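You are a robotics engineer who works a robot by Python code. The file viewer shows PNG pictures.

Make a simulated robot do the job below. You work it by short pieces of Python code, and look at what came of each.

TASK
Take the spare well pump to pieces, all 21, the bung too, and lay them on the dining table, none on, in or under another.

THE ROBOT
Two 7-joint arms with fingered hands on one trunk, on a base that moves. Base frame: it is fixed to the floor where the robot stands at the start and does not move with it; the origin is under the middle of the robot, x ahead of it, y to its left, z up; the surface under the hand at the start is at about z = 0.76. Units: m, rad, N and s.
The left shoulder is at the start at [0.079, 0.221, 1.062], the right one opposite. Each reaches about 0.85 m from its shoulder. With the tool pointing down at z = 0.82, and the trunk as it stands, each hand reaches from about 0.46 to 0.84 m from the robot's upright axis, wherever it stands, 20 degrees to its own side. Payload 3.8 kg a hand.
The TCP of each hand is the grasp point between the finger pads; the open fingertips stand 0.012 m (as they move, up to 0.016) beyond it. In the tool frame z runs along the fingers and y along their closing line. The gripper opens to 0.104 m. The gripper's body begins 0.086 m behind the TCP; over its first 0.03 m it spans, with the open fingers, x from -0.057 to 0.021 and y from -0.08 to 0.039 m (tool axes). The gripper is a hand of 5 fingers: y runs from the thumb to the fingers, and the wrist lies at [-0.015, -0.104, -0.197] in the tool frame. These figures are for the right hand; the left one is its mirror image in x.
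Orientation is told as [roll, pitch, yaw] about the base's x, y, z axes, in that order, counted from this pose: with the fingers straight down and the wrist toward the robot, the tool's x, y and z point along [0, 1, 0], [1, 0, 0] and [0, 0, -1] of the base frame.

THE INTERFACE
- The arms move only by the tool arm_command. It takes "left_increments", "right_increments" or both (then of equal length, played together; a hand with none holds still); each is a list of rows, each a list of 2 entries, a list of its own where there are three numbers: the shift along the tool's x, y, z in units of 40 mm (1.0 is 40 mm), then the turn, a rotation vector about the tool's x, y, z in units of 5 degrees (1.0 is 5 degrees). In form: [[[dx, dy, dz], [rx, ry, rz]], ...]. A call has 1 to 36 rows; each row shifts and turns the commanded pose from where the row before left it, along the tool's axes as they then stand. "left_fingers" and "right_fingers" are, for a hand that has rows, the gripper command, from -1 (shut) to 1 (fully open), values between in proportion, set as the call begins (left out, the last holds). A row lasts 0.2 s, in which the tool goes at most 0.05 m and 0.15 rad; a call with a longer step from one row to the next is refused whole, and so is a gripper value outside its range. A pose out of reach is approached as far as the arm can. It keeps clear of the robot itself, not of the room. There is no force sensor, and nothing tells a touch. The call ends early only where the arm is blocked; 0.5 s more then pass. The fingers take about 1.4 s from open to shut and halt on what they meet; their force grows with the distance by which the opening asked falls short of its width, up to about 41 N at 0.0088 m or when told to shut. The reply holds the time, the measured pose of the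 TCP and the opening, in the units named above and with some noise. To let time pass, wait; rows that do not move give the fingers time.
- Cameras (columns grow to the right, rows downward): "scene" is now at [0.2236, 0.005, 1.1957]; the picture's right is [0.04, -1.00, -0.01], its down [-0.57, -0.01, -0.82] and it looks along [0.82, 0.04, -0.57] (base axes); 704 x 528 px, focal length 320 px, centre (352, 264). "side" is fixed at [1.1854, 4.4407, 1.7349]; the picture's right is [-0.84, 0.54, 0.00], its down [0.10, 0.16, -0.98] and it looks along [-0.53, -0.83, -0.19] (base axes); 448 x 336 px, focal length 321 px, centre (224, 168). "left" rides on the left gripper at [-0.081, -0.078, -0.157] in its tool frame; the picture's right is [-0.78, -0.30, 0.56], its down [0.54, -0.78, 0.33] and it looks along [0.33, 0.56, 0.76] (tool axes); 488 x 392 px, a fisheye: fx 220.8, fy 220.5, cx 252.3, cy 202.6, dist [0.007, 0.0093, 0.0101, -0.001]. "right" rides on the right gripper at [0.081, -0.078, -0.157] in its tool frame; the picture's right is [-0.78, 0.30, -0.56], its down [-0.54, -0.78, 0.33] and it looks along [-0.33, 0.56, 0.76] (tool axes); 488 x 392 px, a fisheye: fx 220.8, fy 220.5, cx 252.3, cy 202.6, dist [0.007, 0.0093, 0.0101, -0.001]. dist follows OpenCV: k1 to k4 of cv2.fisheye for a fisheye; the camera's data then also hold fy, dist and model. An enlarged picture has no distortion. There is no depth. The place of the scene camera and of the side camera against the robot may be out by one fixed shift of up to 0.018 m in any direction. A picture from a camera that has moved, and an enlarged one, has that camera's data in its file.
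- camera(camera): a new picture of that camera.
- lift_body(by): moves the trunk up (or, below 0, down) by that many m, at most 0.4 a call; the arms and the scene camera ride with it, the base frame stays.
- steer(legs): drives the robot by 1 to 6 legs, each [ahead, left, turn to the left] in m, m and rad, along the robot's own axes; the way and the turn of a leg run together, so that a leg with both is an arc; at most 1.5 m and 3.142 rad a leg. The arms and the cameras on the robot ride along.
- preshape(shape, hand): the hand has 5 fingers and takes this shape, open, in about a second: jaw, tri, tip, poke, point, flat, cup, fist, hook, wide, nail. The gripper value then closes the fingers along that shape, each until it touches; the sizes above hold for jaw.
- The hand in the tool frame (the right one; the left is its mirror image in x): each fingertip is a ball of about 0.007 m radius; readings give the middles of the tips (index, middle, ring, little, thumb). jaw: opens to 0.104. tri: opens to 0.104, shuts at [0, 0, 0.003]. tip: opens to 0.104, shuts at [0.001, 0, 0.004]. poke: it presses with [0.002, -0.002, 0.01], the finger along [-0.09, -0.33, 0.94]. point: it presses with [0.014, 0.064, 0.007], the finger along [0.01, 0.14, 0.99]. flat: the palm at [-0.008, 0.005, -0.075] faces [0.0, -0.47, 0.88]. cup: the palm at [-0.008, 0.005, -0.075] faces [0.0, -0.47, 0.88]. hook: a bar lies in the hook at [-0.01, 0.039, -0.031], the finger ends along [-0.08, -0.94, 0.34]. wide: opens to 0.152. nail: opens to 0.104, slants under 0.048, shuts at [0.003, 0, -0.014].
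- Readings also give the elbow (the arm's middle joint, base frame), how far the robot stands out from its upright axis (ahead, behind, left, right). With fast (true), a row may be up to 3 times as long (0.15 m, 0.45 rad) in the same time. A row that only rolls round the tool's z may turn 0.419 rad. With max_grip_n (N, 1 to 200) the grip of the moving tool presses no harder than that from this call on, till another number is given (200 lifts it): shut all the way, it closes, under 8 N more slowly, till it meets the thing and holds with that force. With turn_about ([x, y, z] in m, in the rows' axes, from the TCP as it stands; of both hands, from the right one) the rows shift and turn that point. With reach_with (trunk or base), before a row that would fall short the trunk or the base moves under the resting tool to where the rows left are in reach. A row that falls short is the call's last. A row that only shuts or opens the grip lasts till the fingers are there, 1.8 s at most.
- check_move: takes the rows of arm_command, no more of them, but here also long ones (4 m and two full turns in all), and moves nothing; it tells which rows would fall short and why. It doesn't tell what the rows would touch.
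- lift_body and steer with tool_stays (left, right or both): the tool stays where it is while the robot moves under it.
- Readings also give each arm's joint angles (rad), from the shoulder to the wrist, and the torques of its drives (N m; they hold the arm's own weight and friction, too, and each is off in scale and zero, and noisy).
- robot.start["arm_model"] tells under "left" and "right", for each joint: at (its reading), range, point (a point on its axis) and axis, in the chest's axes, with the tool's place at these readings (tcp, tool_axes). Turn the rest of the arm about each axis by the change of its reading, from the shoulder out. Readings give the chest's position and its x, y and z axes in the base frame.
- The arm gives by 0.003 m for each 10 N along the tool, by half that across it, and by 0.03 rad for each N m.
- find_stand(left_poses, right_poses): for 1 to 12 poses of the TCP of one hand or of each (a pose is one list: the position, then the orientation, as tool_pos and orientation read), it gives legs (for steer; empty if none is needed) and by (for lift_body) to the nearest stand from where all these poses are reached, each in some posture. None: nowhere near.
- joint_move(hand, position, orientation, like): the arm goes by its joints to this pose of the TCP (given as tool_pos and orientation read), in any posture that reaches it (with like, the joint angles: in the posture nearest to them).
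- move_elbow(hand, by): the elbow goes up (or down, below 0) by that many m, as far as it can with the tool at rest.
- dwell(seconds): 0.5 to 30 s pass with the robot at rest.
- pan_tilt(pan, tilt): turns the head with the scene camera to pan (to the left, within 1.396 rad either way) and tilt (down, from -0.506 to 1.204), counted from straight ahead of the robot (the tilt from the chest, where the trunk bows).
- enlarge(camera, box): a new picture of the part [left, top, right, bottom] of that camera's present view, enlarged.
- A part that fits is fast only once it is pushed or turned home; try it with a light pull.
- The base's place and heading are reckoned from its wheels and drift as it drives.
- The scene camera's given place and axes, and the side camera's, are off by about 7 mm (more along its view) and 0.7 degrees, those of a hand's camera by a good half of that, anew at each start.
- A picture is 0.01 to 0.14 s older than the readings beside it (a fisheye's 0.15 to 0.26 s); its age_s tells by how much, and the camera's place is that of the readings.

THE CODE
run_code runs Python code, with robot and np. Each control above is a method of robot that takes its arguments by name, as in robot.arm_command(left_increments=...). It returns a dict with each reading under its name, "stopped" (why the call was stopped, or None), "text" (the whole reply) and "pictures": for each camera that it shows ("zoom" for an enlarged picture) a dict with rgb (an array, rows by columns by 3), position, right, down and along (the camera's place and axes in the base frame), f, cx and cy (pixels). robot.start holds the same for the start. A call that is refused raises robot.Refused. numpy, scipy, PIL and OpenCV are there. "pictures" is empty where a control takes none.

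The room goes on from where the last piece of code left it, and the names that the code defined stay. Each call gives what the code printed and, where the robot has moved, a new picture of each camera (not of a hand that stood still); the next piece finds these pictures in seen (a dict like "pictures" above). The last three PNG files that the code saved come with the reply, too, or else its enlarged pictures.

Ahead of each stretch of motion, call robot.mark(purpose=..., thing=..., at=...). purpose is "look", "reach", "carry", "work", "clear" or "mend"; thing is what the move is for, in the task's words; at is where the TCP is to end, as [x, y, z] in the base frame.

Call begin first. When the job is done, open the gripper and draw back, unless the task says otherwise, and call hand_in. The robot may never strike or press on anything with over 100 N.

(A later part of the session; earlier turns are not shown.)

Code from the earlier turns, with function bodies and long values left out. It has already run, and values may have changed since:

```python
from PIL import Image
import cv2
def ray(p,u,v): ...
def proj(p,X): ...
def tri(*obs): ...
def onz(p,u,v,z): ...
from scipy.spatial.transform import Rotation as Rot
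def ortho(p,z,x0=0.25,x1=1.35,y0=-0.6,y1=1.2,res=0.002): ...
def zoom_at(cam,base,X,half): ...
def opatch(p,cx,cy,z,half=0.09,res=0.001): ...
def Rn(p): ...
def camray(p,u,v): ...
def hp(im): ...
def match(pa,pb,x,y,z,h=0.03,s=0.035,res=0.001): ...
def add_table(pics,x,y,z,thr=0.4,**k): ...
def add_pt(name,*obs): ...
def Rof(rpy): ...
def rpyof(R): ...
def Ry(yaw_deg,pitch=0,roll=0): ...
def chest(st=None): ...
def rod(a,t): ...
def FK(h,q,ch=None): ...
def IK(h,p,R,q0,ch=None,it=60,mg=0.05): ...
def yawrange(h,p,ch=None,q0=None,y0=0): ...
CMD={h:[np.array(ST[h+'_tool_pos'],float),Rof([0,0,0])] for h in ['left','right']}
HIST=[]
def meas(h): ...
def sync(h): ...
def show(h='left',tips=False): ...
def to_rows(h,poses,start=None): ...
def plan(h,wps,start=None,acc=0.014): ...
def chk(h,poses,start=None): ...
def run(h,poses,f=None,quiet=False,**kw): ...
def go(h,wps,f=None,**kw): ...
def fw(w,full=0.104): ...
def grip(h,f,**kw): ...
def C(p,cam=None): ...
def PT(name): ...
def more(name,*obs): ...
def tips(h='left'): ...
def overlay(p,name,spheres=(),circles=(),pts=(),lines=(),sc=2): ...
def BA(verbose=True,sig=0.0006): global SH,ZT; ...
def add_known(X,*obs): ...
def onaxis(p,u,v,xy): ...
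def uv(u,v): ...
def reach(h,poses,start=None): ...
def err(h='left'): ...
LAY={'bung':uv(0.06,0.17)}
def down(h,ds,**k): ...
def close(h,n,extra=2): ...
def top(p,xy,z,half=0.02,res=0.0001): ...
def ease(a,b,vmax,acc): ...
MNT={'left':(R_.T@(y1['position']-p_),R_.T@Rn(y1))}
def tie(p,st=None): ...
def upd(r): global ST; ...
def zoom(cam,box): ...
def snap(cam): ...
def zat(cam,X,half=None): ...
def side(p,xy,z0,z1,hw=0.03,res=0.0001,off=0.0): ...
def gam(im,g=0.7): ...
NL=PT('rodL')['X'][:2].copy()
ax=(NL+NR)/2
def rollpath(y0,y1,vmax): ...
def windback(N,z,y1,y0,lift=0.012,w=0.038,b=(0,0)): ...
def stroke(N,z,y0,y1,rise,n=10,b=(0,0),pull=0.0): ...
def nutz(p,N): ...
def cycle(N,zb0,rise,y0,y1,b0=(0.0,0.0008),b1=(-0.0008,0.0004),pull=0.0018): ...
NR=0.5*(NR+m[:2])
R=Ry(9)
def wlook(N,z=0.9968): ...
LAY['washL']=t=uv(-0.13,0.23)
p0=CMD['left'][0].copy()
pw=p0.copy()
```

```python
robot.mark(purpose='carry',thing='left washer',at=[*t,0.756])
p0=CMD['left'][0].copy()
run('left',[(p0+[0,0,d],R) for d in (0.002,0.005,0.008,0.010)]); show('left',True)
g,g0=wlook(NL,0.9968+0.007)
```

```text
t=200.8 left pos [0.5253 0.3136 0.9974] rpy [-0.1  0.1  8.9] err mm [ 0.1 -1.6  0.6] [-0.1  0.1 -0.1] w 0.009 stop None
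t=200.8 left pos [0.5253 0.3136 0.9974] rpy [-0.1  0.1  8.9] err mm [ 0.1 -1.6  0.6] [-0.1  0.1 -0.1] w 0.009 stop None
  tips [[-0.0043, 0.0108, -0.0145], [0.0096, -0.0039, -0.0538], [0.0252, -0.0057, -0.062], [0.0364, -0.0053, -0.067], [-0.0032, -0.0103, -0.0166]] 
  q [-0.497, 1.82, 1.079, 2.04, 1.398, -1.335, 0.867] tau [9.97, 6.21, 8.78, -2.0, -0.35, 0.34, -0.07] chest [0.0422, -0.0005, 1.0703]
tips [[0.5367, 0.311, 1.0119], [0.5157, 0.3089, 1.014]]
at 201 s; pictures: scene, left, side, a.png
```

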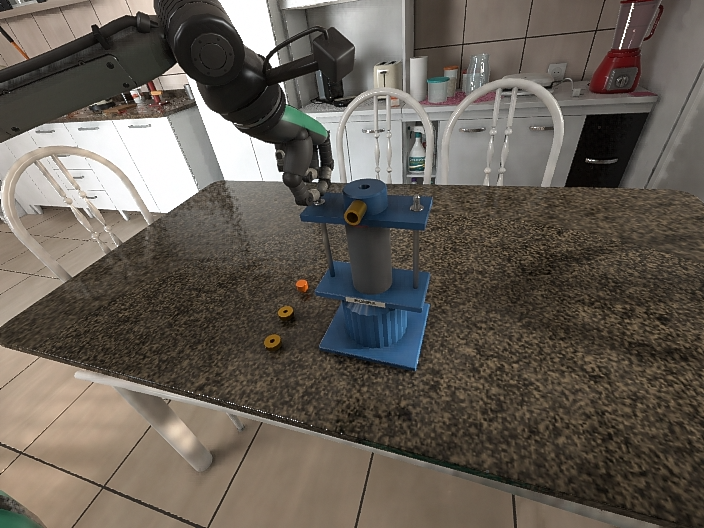

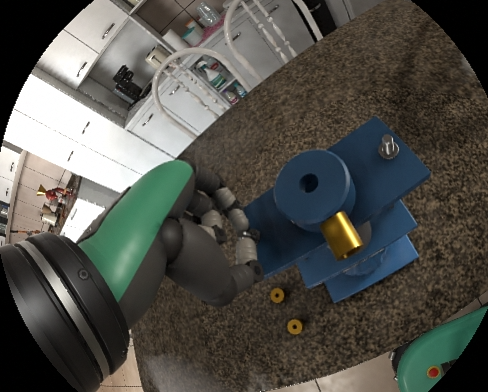

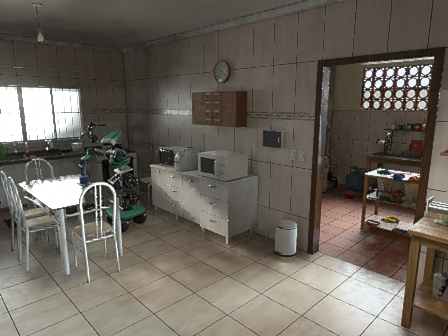

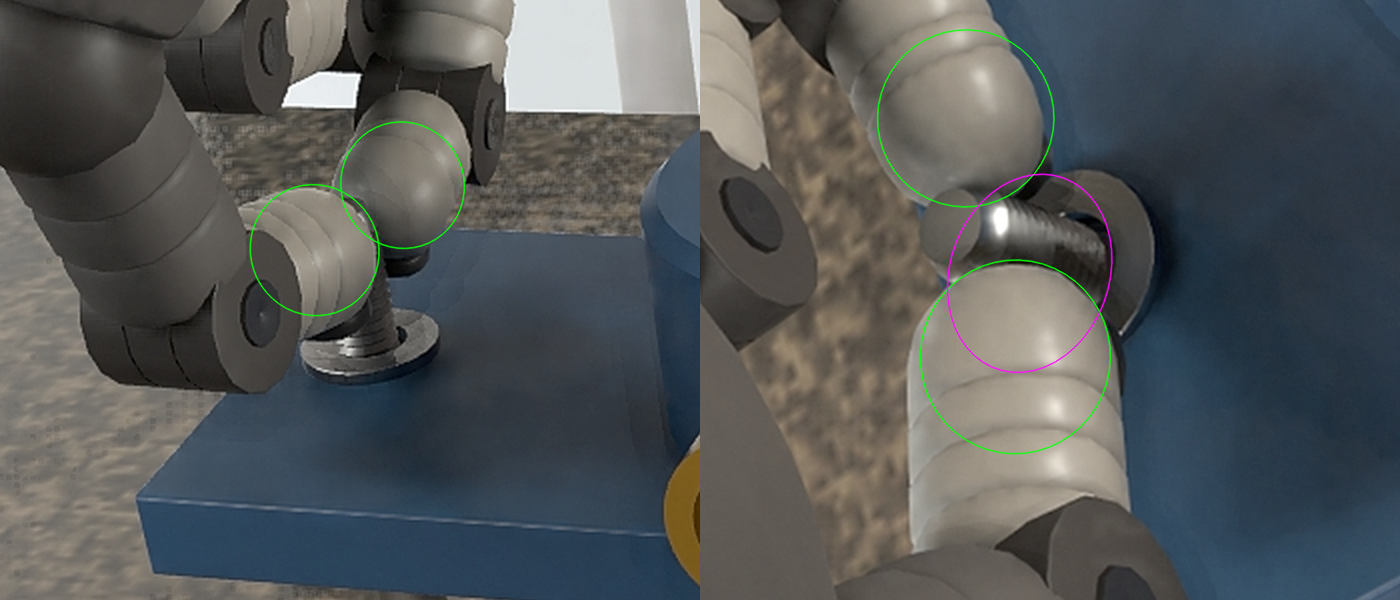

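```python
def Rl(yaw,a=0): return Ry(yaw)@Rot.from_rotvec([np.radians(a),0,0]).as_matrix()
mN=np.array([-0.003,0,-0.006])
def nailpose(xy,z,R): return (np.array([xy[0],xy[1],z])-R@mN,R)
robot.mark(purpose='mend',thing='left washer',at=[*NL,0.989])
Rw=Rl(-30,-4)
P=[tuple(CMD['left'])]+plan('left',[(nailpose(NL,1.002,Rw)[0],Rw,0.02,0.002),(nailpose(NL,0.9965,Rw)[0],Rw,0.004)])
run('left',P,fw(0.022)); show('left',True)
def plane(p,c,yaw,z0,z1,hw=0.04,res=0.00007):
    q=C(p); r=np.array([np.cos(np.radians(yaw)),np.sin(np.radians(yaw))])
    s=np.arange(-hw,hw,res); z=np.arange(z1,z0,-res); S,Z=np.meshgrid(s,z)
    P=np.column_stack([np.array(c)+S.ravel()[:,None]*r,Z.ravel()]); u=proj(q,P).astype(np.float32)-0.5
    im=gam(cv2.remap(p['rgb'],u[:,0].reshape(S.shape),u[:,1].reshape(S.shape),cv2.INTER_CUBIC),0.6)
    for zz in np.arange(np.ceil(z0/0.005)*0.005,z1,0.005):
        y=int(round((z1-zz)/res)); cv2.line(im,(0,y),(14,y),(0,255,0),1); cv2.putText(im,f'{zz*1000:.0f}',(16,y+4),cv2.FONT_HERSHEY_SIMPLEX,0.4,(0,255,0),1)
    return im
g=zat('scene',[*NL,1.0]); Image.fromarray(plane(g,NL,-30,0.98,1.025)).save('a.png')
```

```text
t=204.3 left pos [0.5263 0.3145 0.99  ] rpy [  0.1  -4.  -29.8] err mm [-1.5 -0.7 -0.5] [ 0.1 -0.1  0.2] w 0.0221 stop None
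t=204.3 left pos [0.5263 0.3145 0.99  ] rpy [  0.1  -4.  -29.8] err mm [-1.5 -0.7 -0.5] [ 0.1 -0.1  0.2] w 0.0221 stop None
  tips [[-0.0026, 0.0181, -0.0139], [0.0079, -0.0043, -0.0477], [0.0248, -0.0078, -0.0553], [0.0362, -0.0076, -0.0604], [-0.0029, -0.0196, -0.0148]] 
  q [-0.524, 1.712, 1.065, 1.916, 1.796, -1.091, -0.042] tau [9.65, 7.08, 8.89, -1.86, 0.03, 0.93, -0.05] chest [0.0419, -0.0005, 1.0703]
at 204 s; pictures: scene, left, side, a.png
```

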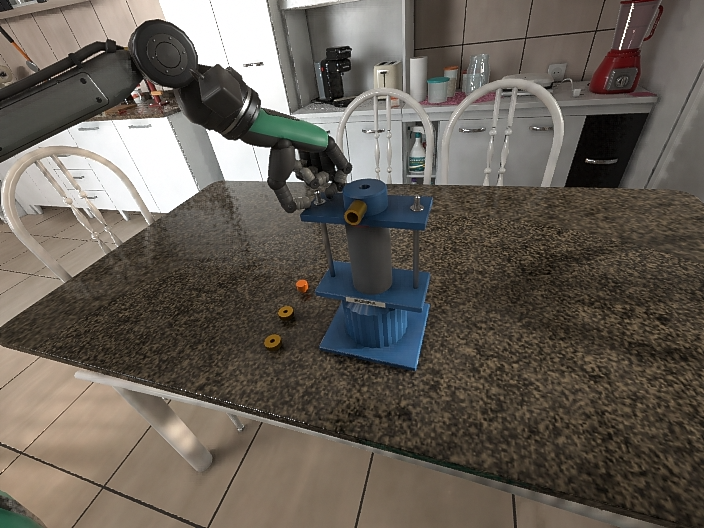

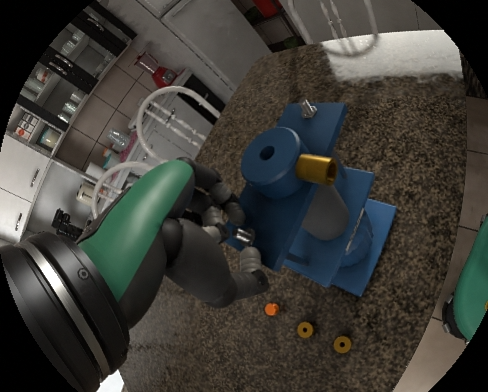

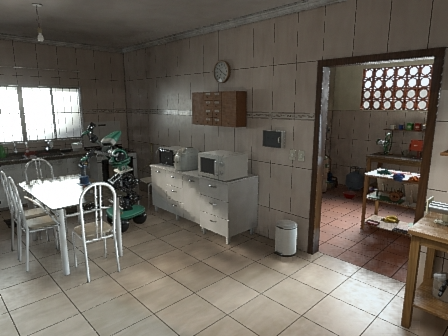

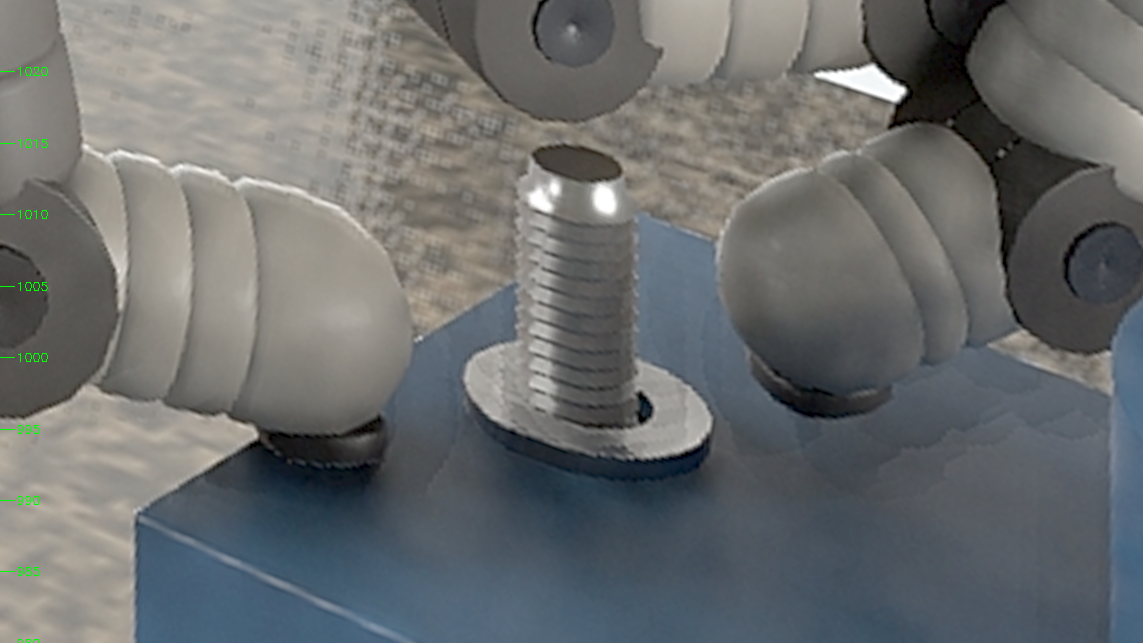

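```python
Rw=Rl(-30,-0.5)
WL=NL+np.array([0.0005,-0.0003])
run('left',[nailpose(WL,0.9962,Rl(-30,-2)),nailpose(WL,0.9952,Rw),nailpose(WL,0.9945,Rw),nailpose(WL,0.9945,Rw)]); show('left',True)
g=zat('scene',[*NL,1.0]); a=plane(g,NL,-30,0.985,1.012,0.03,0.00006)
run('left',[tuple(CMD['left'])]*4,-1,max_grip_n=2.5); show('left',True)
g=zat('scene',[*NL,1.0]); b=plane(g,NL,-30,0.985,1.012,0.03,0.00006)
Image.fromarray(np.vstack([a,b])).save('a.png')
```

```text
t=205.3 left pos [0.5263 0.313  0.9899] rpy [  0.1  -0.6 -29.8] err mm [-1.7 -2.1  1.4] [ 0.1 -0.1  0.2] w 0.0222 stop None
t=205.3 left pos [0.5263 0.313  0.9899] rpy [  0.1  -0.6 -29.8] err mm [-1.7 -2.1  1.4] [ 0.1 -0.1  0.2] w 0.0222 stop None
  tips [[-0.0026, 0.0181, -0.0139], [0.0079, -0.0043, -0.0477], [0.0248, -0.0078, -0.0553], [0.0362, -0.0076, -0.0604], [-0.0029, -0.0196, -0.0148]] 
  q [-0.525, 1.763, 1.058, 1.88, 1.81, -1.133, -0.035] tau [9.87, 6.85, 8.76, -1.66, 0.08, 0.68, -0.08] chest [0.0417, -0.0005, 1.0704]
t=206.6 left pos [0.5268 0.3128 0.9901] rpy [  0.2  -0.6 -29.6] err mm [-1.2 -2.3  1.6] [ 0.1 -0.2  0.4] w 0.0069 stop None
t=206.6 left pos [0.5268 0.3128 0.9901] rpy [  0.2  -0.6 -29.6] err mm [-1.2 -2.3  1.6] [ 0.1 -0.2  0.4] w 0.0069 stop None
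  tips [[-0.0035, 0.0091, -0.0142], [0.0078, -0.0044, -0.0507], [0.0251, -0.0079, -0.0582], [0.0368, -0.0079, -0.0653], [-0.0018, -0.0133, -0.0166]] 
  q [-0.525, 1.765, 1.058, 1.88, 1.81, -1.133, -0.035] tau [10.02, 6.05, 8.4, -1.41, 0.07, 0.5, -0.06] chest [0.042, -0.0007, 1.0703]
at 207 s; pictures: scene, left, side, a.png
```

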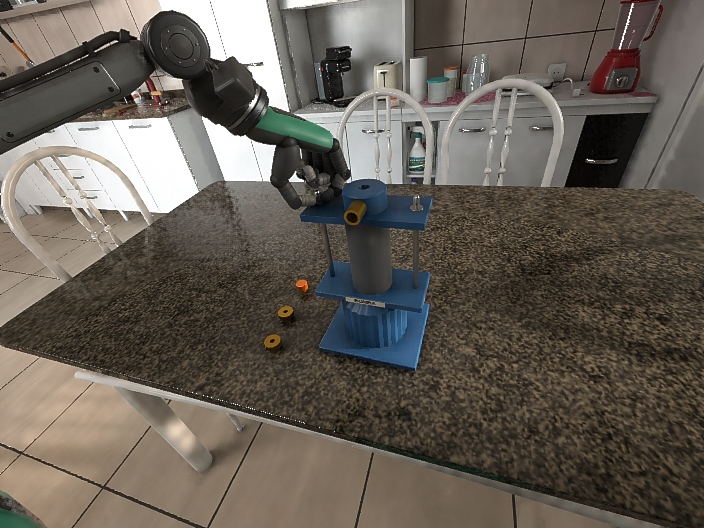

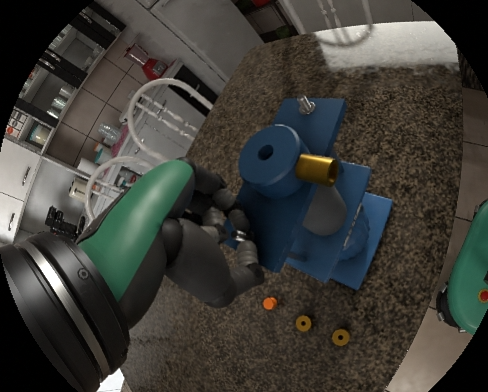

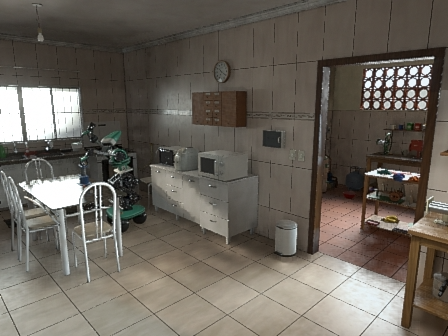

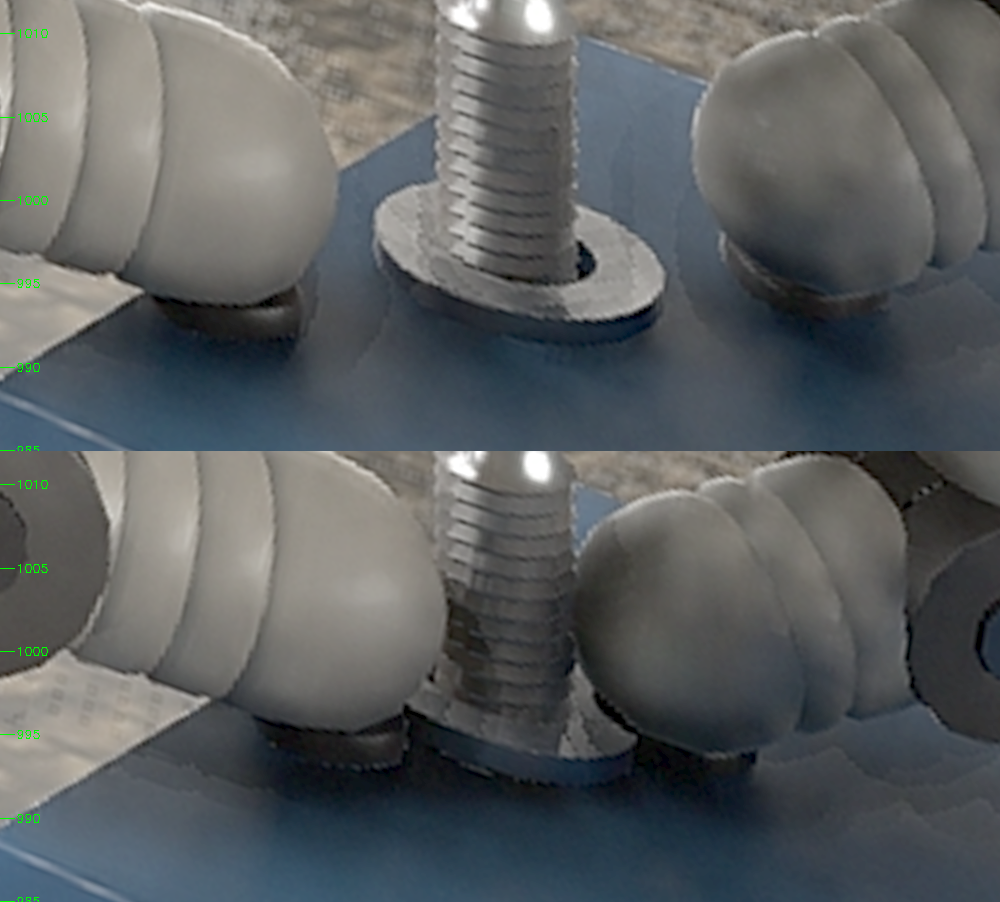

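```python
p0=CMD['left'][0].copy()
run('left',[(p0+[0,0,d],Rw) for d in (0.0015,0.0035,0.005)]); show('left',True)
g=zat('scene',[*NL,1.0]); b=plane(g,NL,-30,0.985,1.015,0.03,0.00006)
Image.fromarray(b).save('a.png')
```

```text
t=207.6 left pos [0.528  0.3142 0.9951] rpy [  0.2  -0.5 -29.6] err mm [-0.  -0.9  1.6] [ 0.1 -0.1  0.4] w 0.0052 stop None
t=207.6 left pos [0.528  0.3142 0.9951] rpy [  0.2  -0.5 -29.6] err mm [-0.  -0.9  1.6] [ 0.1 -0.1  0.4] w 0.0052 stop None
  tips [[-0.0035, 0.0087, -0.0132], [0.0082, -0.0039, -0.0522], [0.0247, -0.0077, -0.0592], [0.0368, -0.0079, -0.0653], [-0.0024, -0.0112, -0.0146]] 
  q [-0.562, 1.761, 1.115, 1.873, 1.808, -1.155, -0.035] tau [11.13, 6.38, 9.3, -1.78, 0.11, 0.44, -0.05] chest [0.0414, -0.0002, 1.0698]
at 208 s; pictures: scene, left, side, a.png
```

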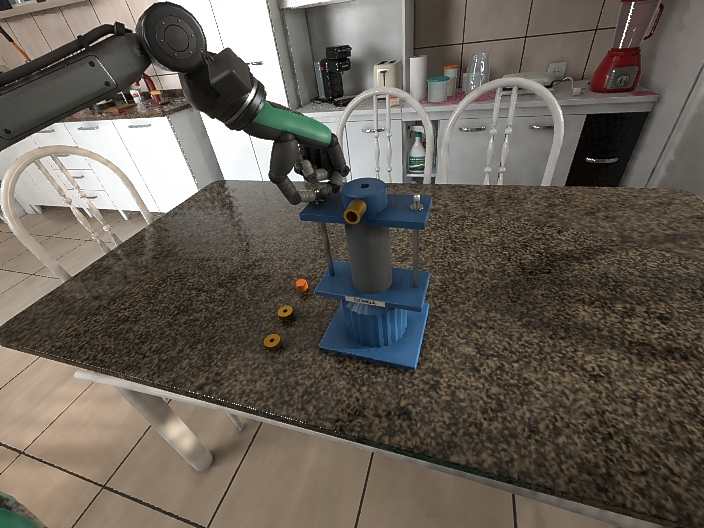

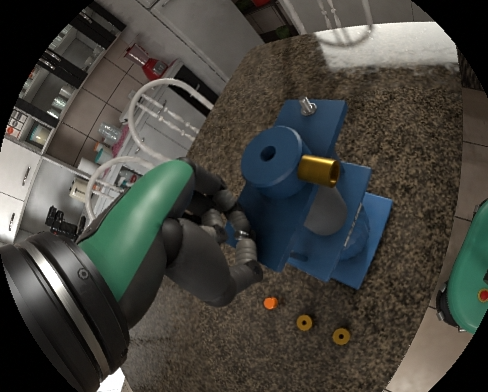

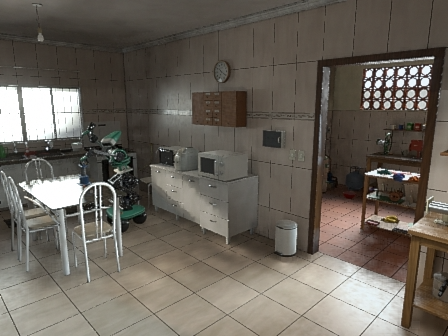

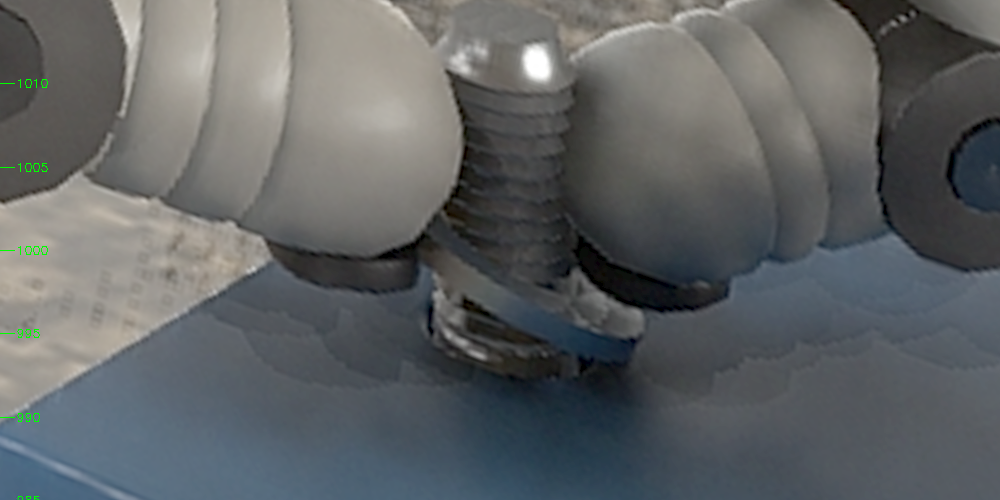

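```python
Rw=Rl(-30,1.6)
run('left',[tuple(CMD['left']),nailpose(WL,0.9965,Rl(-30,0.8)),nailpose(WL,0.9948,Rw),nailpose(WL,0.9939,Rw),nailpose(WL,0.9939,Rw)],fw(0.021)); show('left',True)
g=zat('scene',[*NL,1.0]); a=plane(g,NL,-30,0.985,1.012,0.03,0.00006)
Image.fromarray(a).save('a.png')
```

```text
t=209.4 left pos [0.5274 0.3145 0.9883] rpy [  0.    1.6 -29.7] err mm [-0.4 -0.7  0.4] [0.  0.  0.3] w 0.0215 stop None
t=209.4 left pos [0.5274 0.3145 0.9883] rpy [  0.    1.6 -29.7] err mm [-0.4 -0.7  0.4] [0.  0.  0.3] w 0.0215 stop None
  tips [[-0.0024, 0.0187, -0.0139], [0.0094, -0.0038, -0.0467], [0.0252, -0.0078, -0.0553], [0.0363, -0.0081, -0.0625], [-0.0015, -0.0181, -0.0153]] 
  q [-0.567, 1.785, 1.107, 1.855, 1.815, -1.176, -0.031] tau [9.79, 5.62, 8.08, -1.06, 0.06, 0.41, -0.05] chest [0.0409, -0.0002, 1.0699]
at 209 s; pictures: scene, left, side, a.png
```

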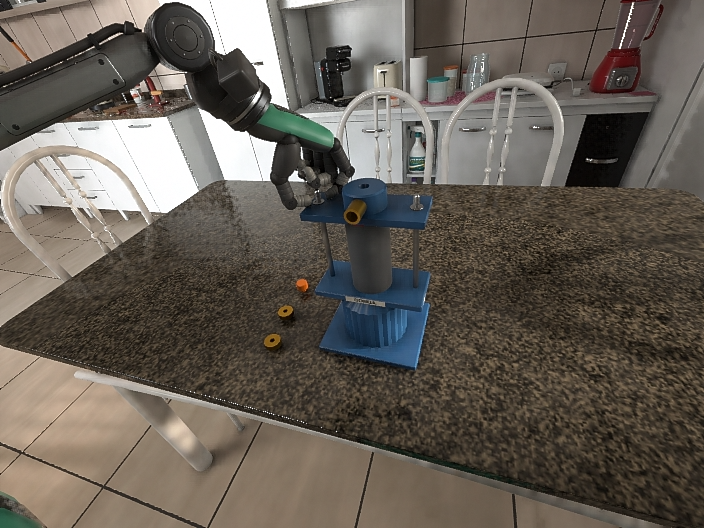

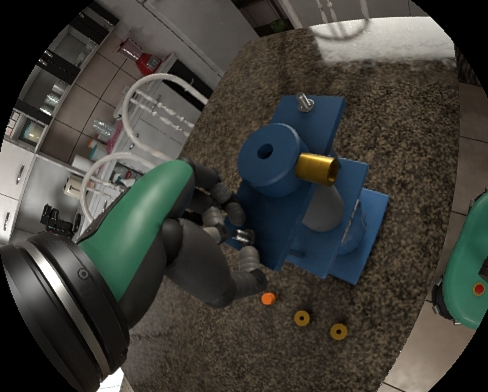

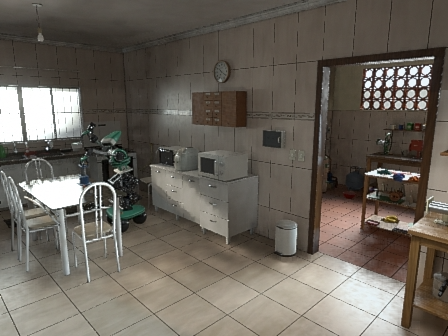

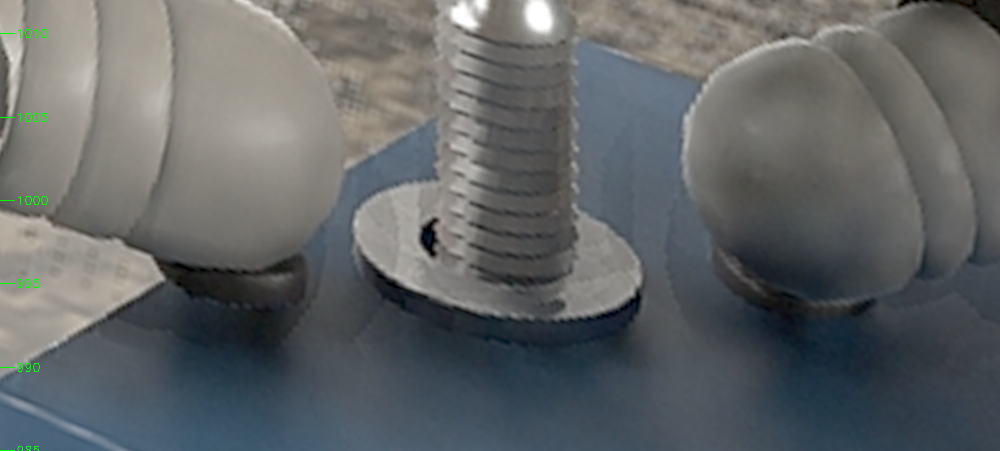

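```python
Rw=Rl(-30,-0.3)
run('left',[nailpose(WL,0.9936,Rl(-30,0.6)),nailpose(WL,0.9932,Rw),nailpose(WL,0.9932,Rw)]); show('left',True)
g=zat('scene',[*NL,1.0]); a=plane(g,NL,-30,0.985,1.008,0.03,0.00006)
run('left',[tuple(CMD['left'])]*4,-1,max_grip_n=4); show('left',True)
g=zat('scene',[*NL,1.0]); b=plane(g,NL,-30,0.985,1.008,0.03,0.00006)
Image.fromarray(np.vstack([a,b])).save('a.png')
```

```text
t=210.1 left pos [0.5271 0.3143 0.9888] rpy [ -0.1  -0.2 -29.7] err mm [-0.9 -0.8  1.6] [-0.1  0.1  0.3] w 0.0215 stop None
t=210.1 left pos [0.5271 0.3143 0.9888] rpy [ -0.1  -0.2 -29.7] err mm [-0.9 -0.8  1.6] [-0.1  0.1  0.3] w 0.0215 stop None
  tips [[-0.0024, 0.0187, -0.0139], [0.0094, -0.0038, -0.0467], [0.0252, -0.0078, -0.0553], [0.0363, -0.0081, -0.0625], [-0.0015, -0.0181, -0.0153]] 
  q [-0.567, 1.761, 1.105, 1.876, 1.805, -1.145, -0.033] tau [9.28, 5.93, 7.86, -1.14, 0.01, 0.53, -0.02] chest [0.0419, 0.0007, 1.0698]
t=211.6 left pos [0.5276 0.3139 0.9891] rpy [ -0.1  -0.4 -29.7] err mm [-0.4 -1.2  1.9] [-0.1 -0.   0.3] w 0.0114 stop None
t=211.6 left pos [0.5276 0.3139 0.9891] rpy [ -0.1  -0.4 -29.7] err mm [-0.4 -1.2  1.9] [-0.1 -0.   0.3] w 0.0114 stop None
  tips [[-0.0031, 0.0126, -0.0135], [0.0085, -0.0041, -0.0547], [0.0246, -0.0057, -0.0614], [0.0358, -0.0069, -0.0663], [-0.0015, -0.0139, -0.0168]] 
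  q [-0.565, 1.761, 1.105, 1.876, 1.806, -1.145, -0.033] tau [8.77, 5.93, 7.23, -0.86, 0.12, -0.08, -0.07] chest [0.0423, 0.0004, 1.0698]
at 212 s; pictures: scene, left, side, a.png
```

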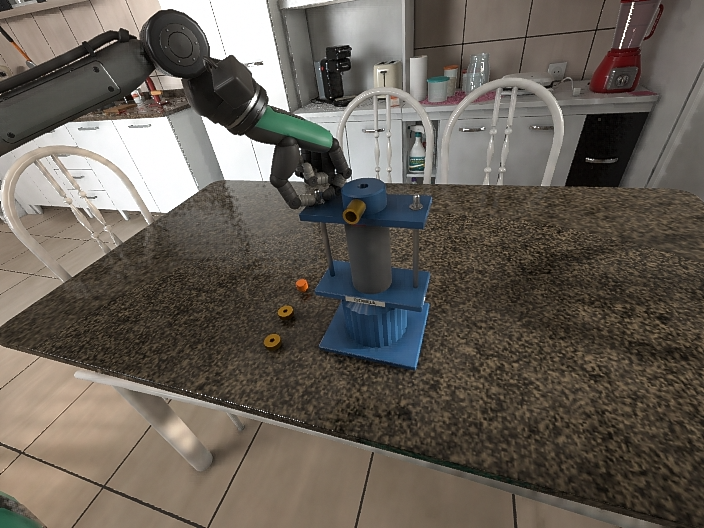

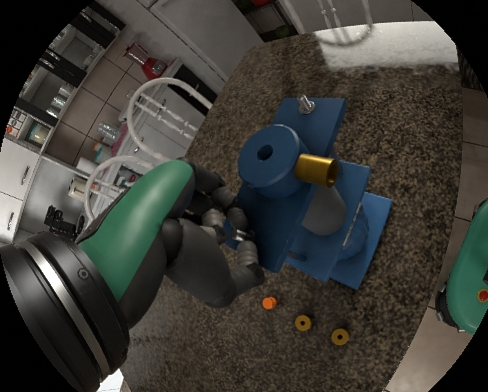

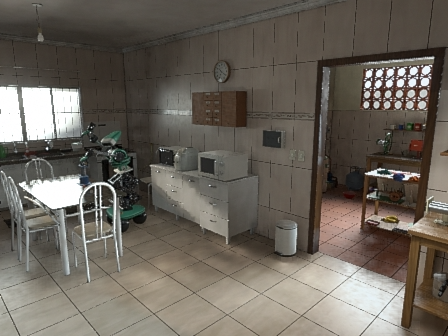

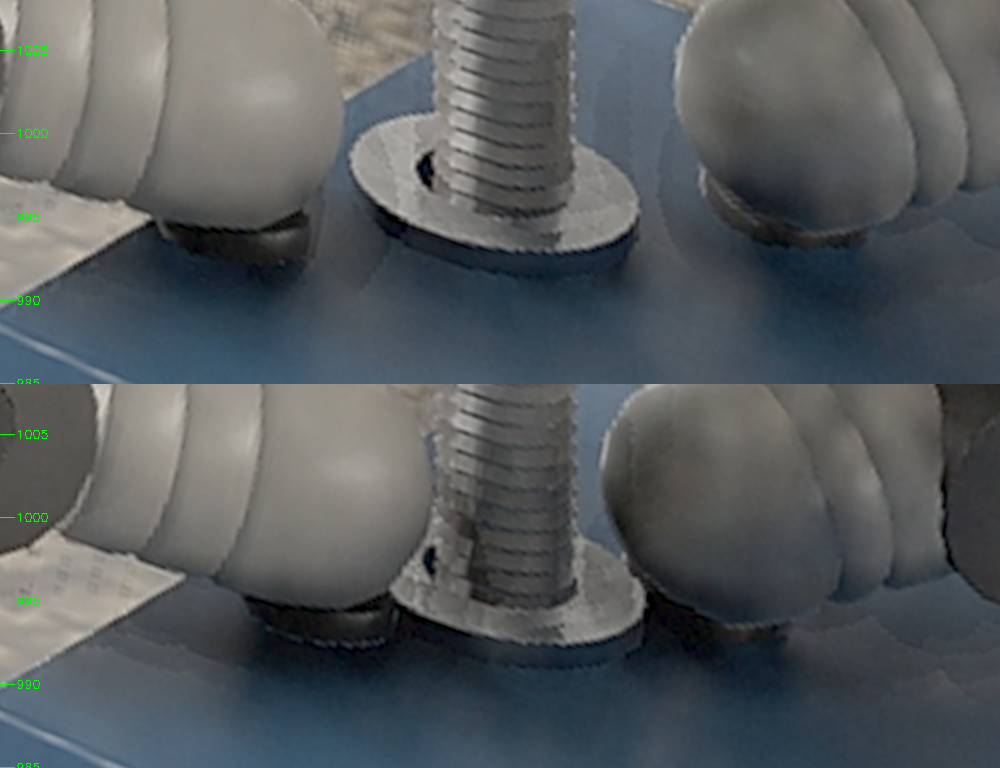

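```python
p0=CMD['left'][0].copy()
run('left',[(p0+[0,0,d],Rw) for d in (0.002,0.0045,0.0065)]); show('left',True)
g=zat('scene',[*NL,1.0]); b=plane(g,NL,-30,0.985,1.015,0.03,0.00006)
Image.fromarray(b).save('a.png')
```

```text
t=212.7 left pos [0.5273 0.312  0.9929] rpy [ -0.1  -0.2 -29.6] err mm [-0.7 -3.1 -0.8] [-0.1  0.1  0.4] w 0.007 stop None
t=212.7 left pos [0.5273 0.312  0.9929] rpy [ -0.1  -0.2 -29.6] err mm [-0.7 -3.1 -0.8] [-0.1  0.1  0.4] w 0.007 stop None
  tips [[-0.0038, 0.0089, -0.0144], [0.0084, -0.0029, -0.0554], [0.0246, -0.0053, -0.0625], [0.0367, -0.0072, -0.0679], [-0.0031, -0.011, -0.0162]] 
  q [-0.559, 1.766, 1.108, 1.873, 1.812, -1.157, -0.03] tau [11.01, 6.3, 9.31, -1.94, -0.07, 0.53, -0.03] chest [0.0441, -0.0005, 1.0693]
at 213 s; pictures: scene, left, side, a.png
```

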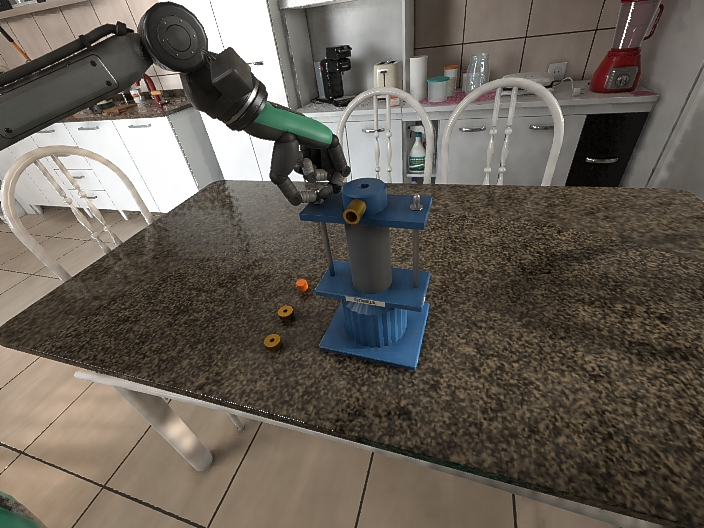

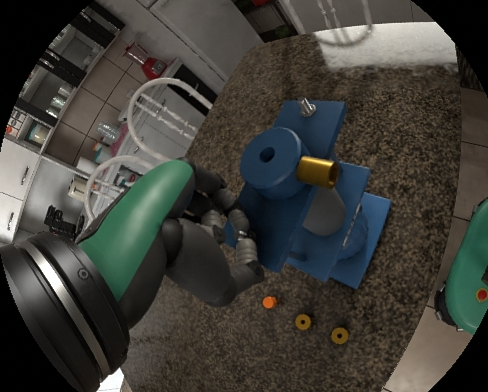

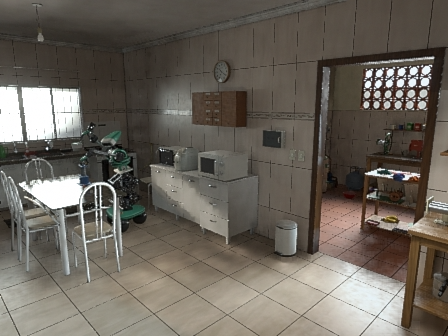

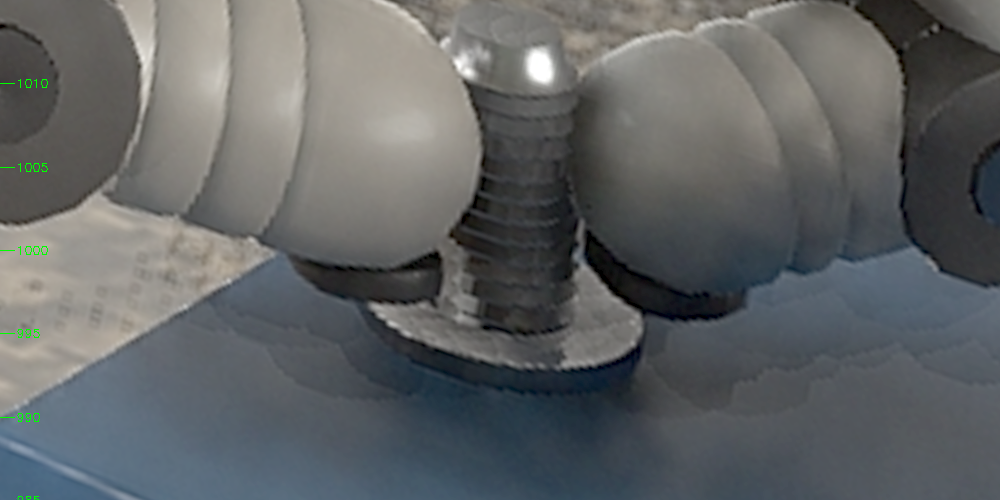

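```python
RP=np.unique(np.array([h['right_tool_pos'] for h in HIST]),axis=0); print(len(RP),RP.mean(0),RP.std(0))
RO=np.unique(np.array([h['right_orientation'] for h in HIST]),axis=0); print(RO.mean(0))
CMD['right']=[RP.mean(0),Rof(RO.mean(0))]
tH=uv(0.0,-0.33)
print(tH)
for yw in (45,55,62,70):
    P=[([0.50,0.15,1.15],Ry(yw-10)),([*ax,1.07],Ry(yw)),([*ax,1.01],Ry(yw)),([*ax,1.07],Ry(yw)),([*tH,1.07],Ry(yw-20)),([*tH,0.785],Ry(yw-20))]
    print(yw,chk('right',P)[:500])
```

```text
67 [ 0.43034179 -0.0168806   1.27028657] [0.00069242 0.0006645  0.00077226]
[0.0002 0.0014 0.001 ]
[ 0.59683891 -0.07683174]
45 every row is in reach
right fingertips at the last pose, as now bent (base frame): [[0.647, -0.047, 0.783], [0.655, -0.062, 0.782], [0.662, -0.078, 0.786], [0.667, -0.092, 0.805], [0.544, -0.102, 0.784]]
55 every row is in reach
right fingertips at the last pose, as now bent (base frame): [[0.641, -0.039, 0.783], [0.652, -0.052, 0.782], [0.662, -0.066, 0.786], [0.668, -0.08, 0.805], [0.549, -0.111, 0.784]]
62 right hand would fall short: row 2, 3, 4, 5 (row 2: joint 7 at its end (1 is at the shoulder); short by 0.03 m and 0.035 rad; another posture of the arm reaches the last pose; with reach_with the robot looks for a place from which the rows are in reach)
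right fingertips at the last pose, as now bent (base frame): [[0.636, -0.034, 0.783], [0.648, -0.046, 0.782], [0.66, -0.059, 0.786], [0.668, -0.071, 0.805], [0.553, -0.117, 0.784]]
70 right hand would fall short: row 2, 3, 4, 5, 6 (row 2: joint 7 at its end (1 is at the shoulder); short by 0.099 m and 0.14 rad; another posture of the arm reaches the last pose; with reach_with the robot looks for a place from which the rows are in reach)
right fingertips at the last pose, as now bent (base frame): [[0.63, -0.029, 0.783], [0.644, -0.039, 0.782], [0.657, -0.05, 0.786], [0.667, -0.061, 0.805], [0.559, -0.122, 0.784]]
at 213 s; pictures: scene, side
```

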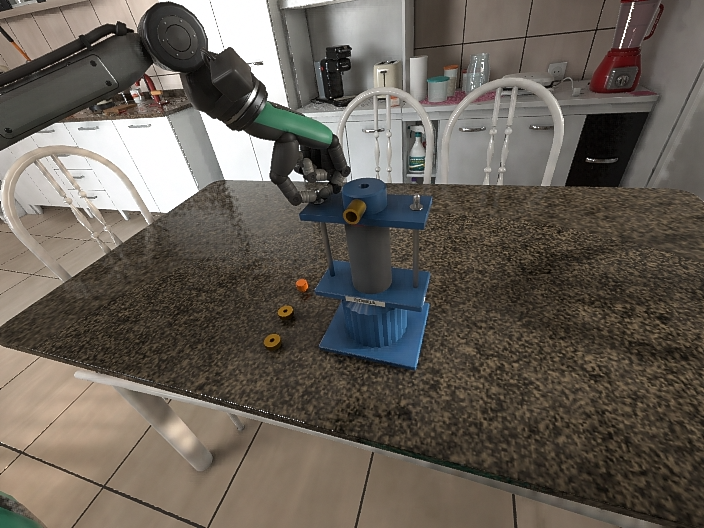

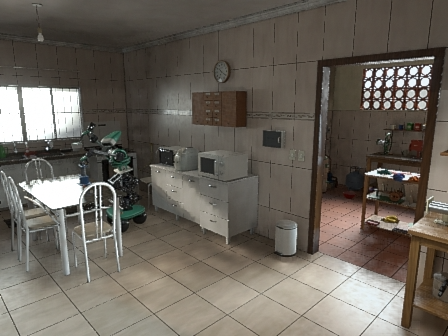

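```python
def run2(PL,PR,fl=None,fr=None,**kw):
    n=max(len(PL),len(PR)); PL=PL+[PL[-1]]*(n-len(PL)); PR=PR+[PR[-1]]*(n-len(PR))
    for i in range(0,n,36):
        a=dict(left_increments=to_rows('left',PL[i:i+36]),right_increments=to_rows('right',PR[i:i+36]))
        if i==0 and fl is not None: a['left_fingers']=float(fl)
        if i==0 and fr is not None: a['right_fingers']=float(fr)
        r=upd(robot.arm_command(**a,**kw))
        for h,Q in (('left',PL),('right',PR)): q=Q[i:i+36][-1]; CMD[h]=[np.array(q[0],float),q[1]]
        if r['stopped']:
            print('STOPPED',r['text'][:600]); show('left'); show('right'); sync('left'); sync('right'); raise RuntimeError('stopped')
    show('left'); show('right')
def tie(p,st=None,cmd=True):
    h=p['cam']
    if h not in MNT or 'given' in p: return p
    t,R=np.array(st[h+'_tool_pos']),Rof(st[h+'_orientation'])
    if np.linalg.norm(t-CMD[h][0])<0.0035: t=0.3*t+0.7*CMD[h][0]
    p['given']={k:p[k] for k in ('position','right','down','along')}
    Rc=R@MNT[h][1]; p['position']=t+R@MNT[h][0]; p['right'],p['down'],p['along']=Rc[:,0],Rc[:,1],Rc[:,2]
    return p
robot.mark(purpose='clear',thing='left washer',at=[0.47,0.50,1.06])
grip('left',fw(0.026),max_grip_n=10)
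robot.mark(purpose='reach',thing='pump head',at=[*ax,1.012])
upd(robot.preshape(shape='tri',hand='right'))
pl=CMD['left'][0]
PL=plan('left',[([pl[0],pl[1],1.06],Ry(-25),0.02,0.02),([0.47,0.50,1.06],Ry(-5),0.04)])
PR=[tuple(CMD['right'])]*3+plan('right',[([0.50,0.17,1.14],Ry(42),0.036,0.08),([*ax,1.075],Ry(52),0.025,0.02),([*ax,1.05],Ry(52),0.012)])
print(len(PL),len(PR),robot.check_move(left_increments=to_rows('left',PL+[PL[-1]]*(len(PR)-len(PL))),right_increments=to_rows('right',PR))['text'][:200])
run2(PL,PR,None,fw(0.072)); show('right',True)
g0=zat('right',[*ax,1.02],75); T=tips('right')
overlay(g0,'a.png',[(x,0.007) for x in T[[0,1,4]]],[([*ax,1.0217],0.007),([*ax,1.0217],0.026)]+[([*n,1.0135],0.003) for n in (NL,NR)],sc=2)
```

```text
t=214.1 left pos [0.527  0.3124 0.9933] rpy [ -0.1  -0.2 -29.6] err mm [-1.  -2.7 -0.4] [-0.1  0.1  0.4] w 0.0264 stop None
10 17 every row is in reach
left fingertips at the last pose, as now bent (base frame): [[0.489, 0.495, 1.074], [0.466, 0.508, 1.107], [0.464, 0.524, 1.115], [0.464, 0.535, 1.122], [0.448, 0.499, 1.075]]
ri
t=219.5 left pos [0.4683 0.4971 1.0602] rpy [ 0.   0.  -4.6] err mm [-1.7 -2.9  0.2] [0.  0.  0.4] w 0.0267 stop None
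t=219.5 right pos [0.5359 0.2489 1.0515] rpy [ 0.1  0.1 52.3] err mm [-0.8  1.3  1.5] [0.  0.1 0.3] w 0.0716 stop None
t=219.5 right pos [0.5359 0.2489 1.0515] rpy [ 0.1  0.1 52.3] err mm [-0.8  1.3  1.5] [0.  0.1 0.3] w 0.0716 stop None
  tips [[0.0093, 0.0436, 0.0038], [-0.0082, 0.0424, 0.0037], [-0.0241, -0.0074, -0.0556], [-0.0369, -0.0087, -0.0618], [0.0003, -0.0438, 0.0027]] 
  q [2.22, -0.225, -1.529, 0.902, -1.393, 1.147, -2.861] tau [14.8, 3.24, 6.43, -1.81, 0.01, -0.8, 0.04] chest [0.041, 0.0006, 1.0729]
at 219 s; pictures: scene, right, left, side, a.png
```

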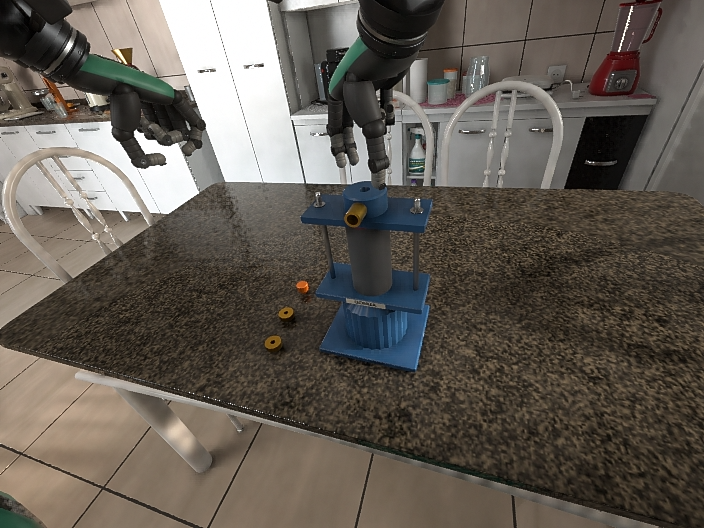

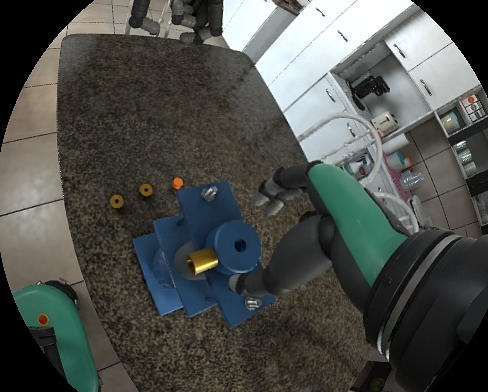

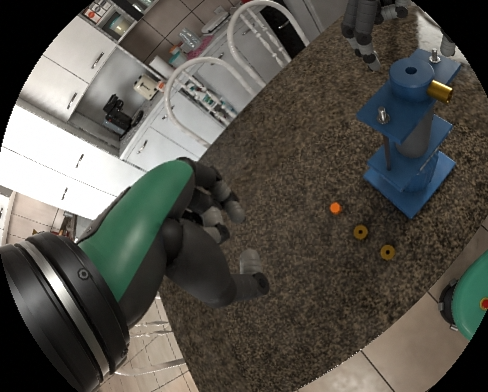

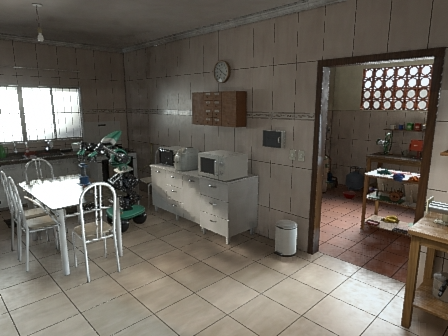

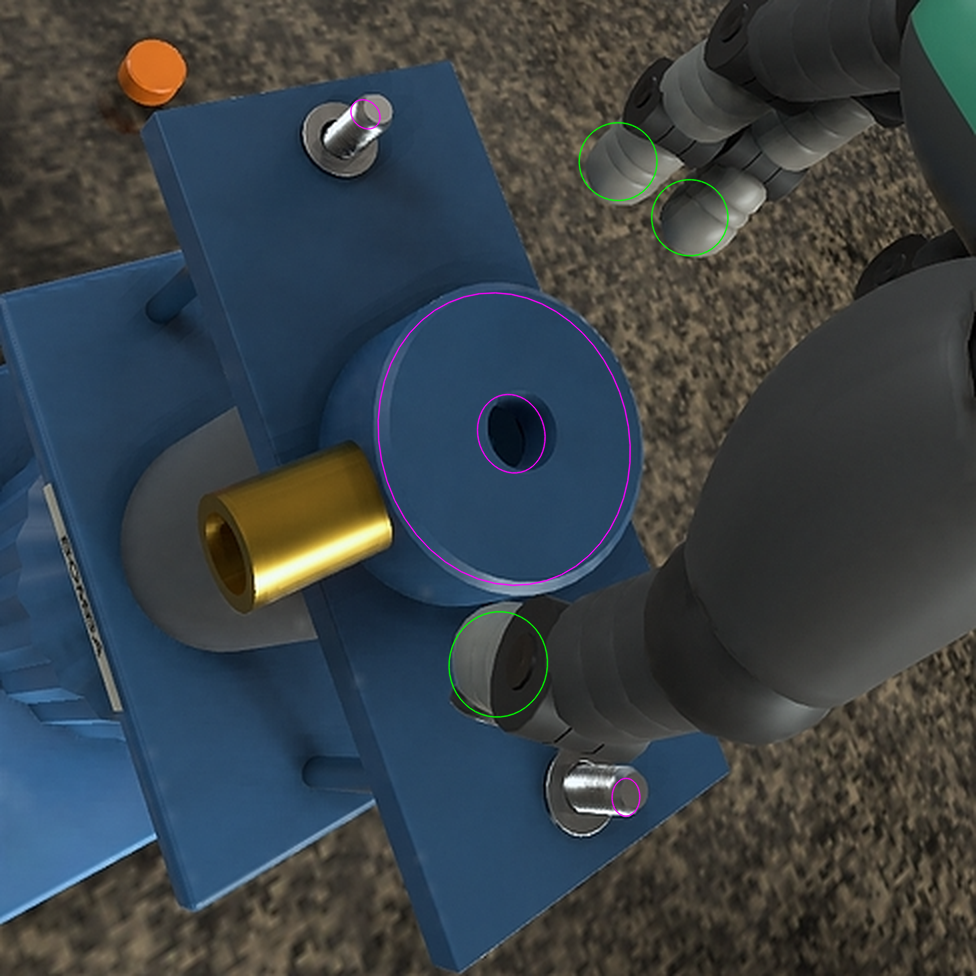

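```python
hx=ax+[0.0005,0.0]
go('right',[([*hx,1.011],None,0.012)])
run('right',[tuple(CMD['right'])]*4,-1,max_grip_n=22); show('right',True)
robot.mark(purpose='carry',thing='pump head',at=[*tH,0.785])
p0=CMD['right'][0].copy(); Rr=CMD['right'][1]
run('right',[(p0+[0,0,d],Rr) for d in (0.001,0.0025,0.0045,0.007,0.009)]); show('right',True)
g=zat('scene',[*ax,1.0],85)
```

```text
t=220.7 right pos [0.5368 0.2488 1.013 ] rpy [ 0.1  0.1 52.3] err mm [-0.4  1.2  2. ] [0.  0.1 0.3] w 0.0716 stop None
t=223.0 right pos [0.54   0.2473 1.0133] rpy [-0.1 -0.5 51.6] err mm [ 2.8 -0.3  2.3] [ 0.3 -0.3 -0.4] w 0.0377 stop None
t=223.0 right pos [0.54   0.2473 1.0133] rpy [-0.1 -0.5 51.6] err mm [ 2.8 -0.3  2.3] [ 0.3 -0.3 -0.4] w 0.0377 stop None
  tips [[0.0083, 0.0265, 0.0042], [-0.0089, 0.0256, 0.0032], [-0.0249, -0.0057, -0.0637], [-0.0363, -0.0068, -0.0691], [0.0008, -0.0297, 0.0031]] 
  q [2.169, -0.185, -1.581, 1.004, -1.447, 1.073, -2.793] tau [15.22, 0.9, 7.62, -0.37, 0.64, -0.87, 0.14] chest [0.0414, -0.0004, 1.0724]
t=224.3 right pos [0.5395 0.2479 1.0187] rpy [-0.1  0.1 51.6] err mm [ 2.3  0.3 -1.3] [-0.1 -0.1 -0.4] w 0.0368 stop None
t=224.3 right pos [0.5395 0.2479 1.0187] rpy [-0.1  0.1 51.6] err mm [ 2.3  0.3 -1.3] [-0.1 -0.1 -0.4] w 0.0368 stop None
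  tips [[0.0089, 0.0269, 0.0032], [-0.0092, 0.0264, 0.0053], [-0.0247, -0.0038, -0.0654], [-0.0353, -0.0048, -0.0701], [0.0015, -0.0289, 0.0034]] 
  q [2.178, -0.195, -1.571, 0.979, -1.436, 1.091, -2.81] tau [16.69, 2.72, 9.13, -1.33, 0.49, -1.53, 0.12] chest [0.0415, -0.0003, 1.0724]
at 224 s; pictures: scene, right, side, 539_zoom.png
```

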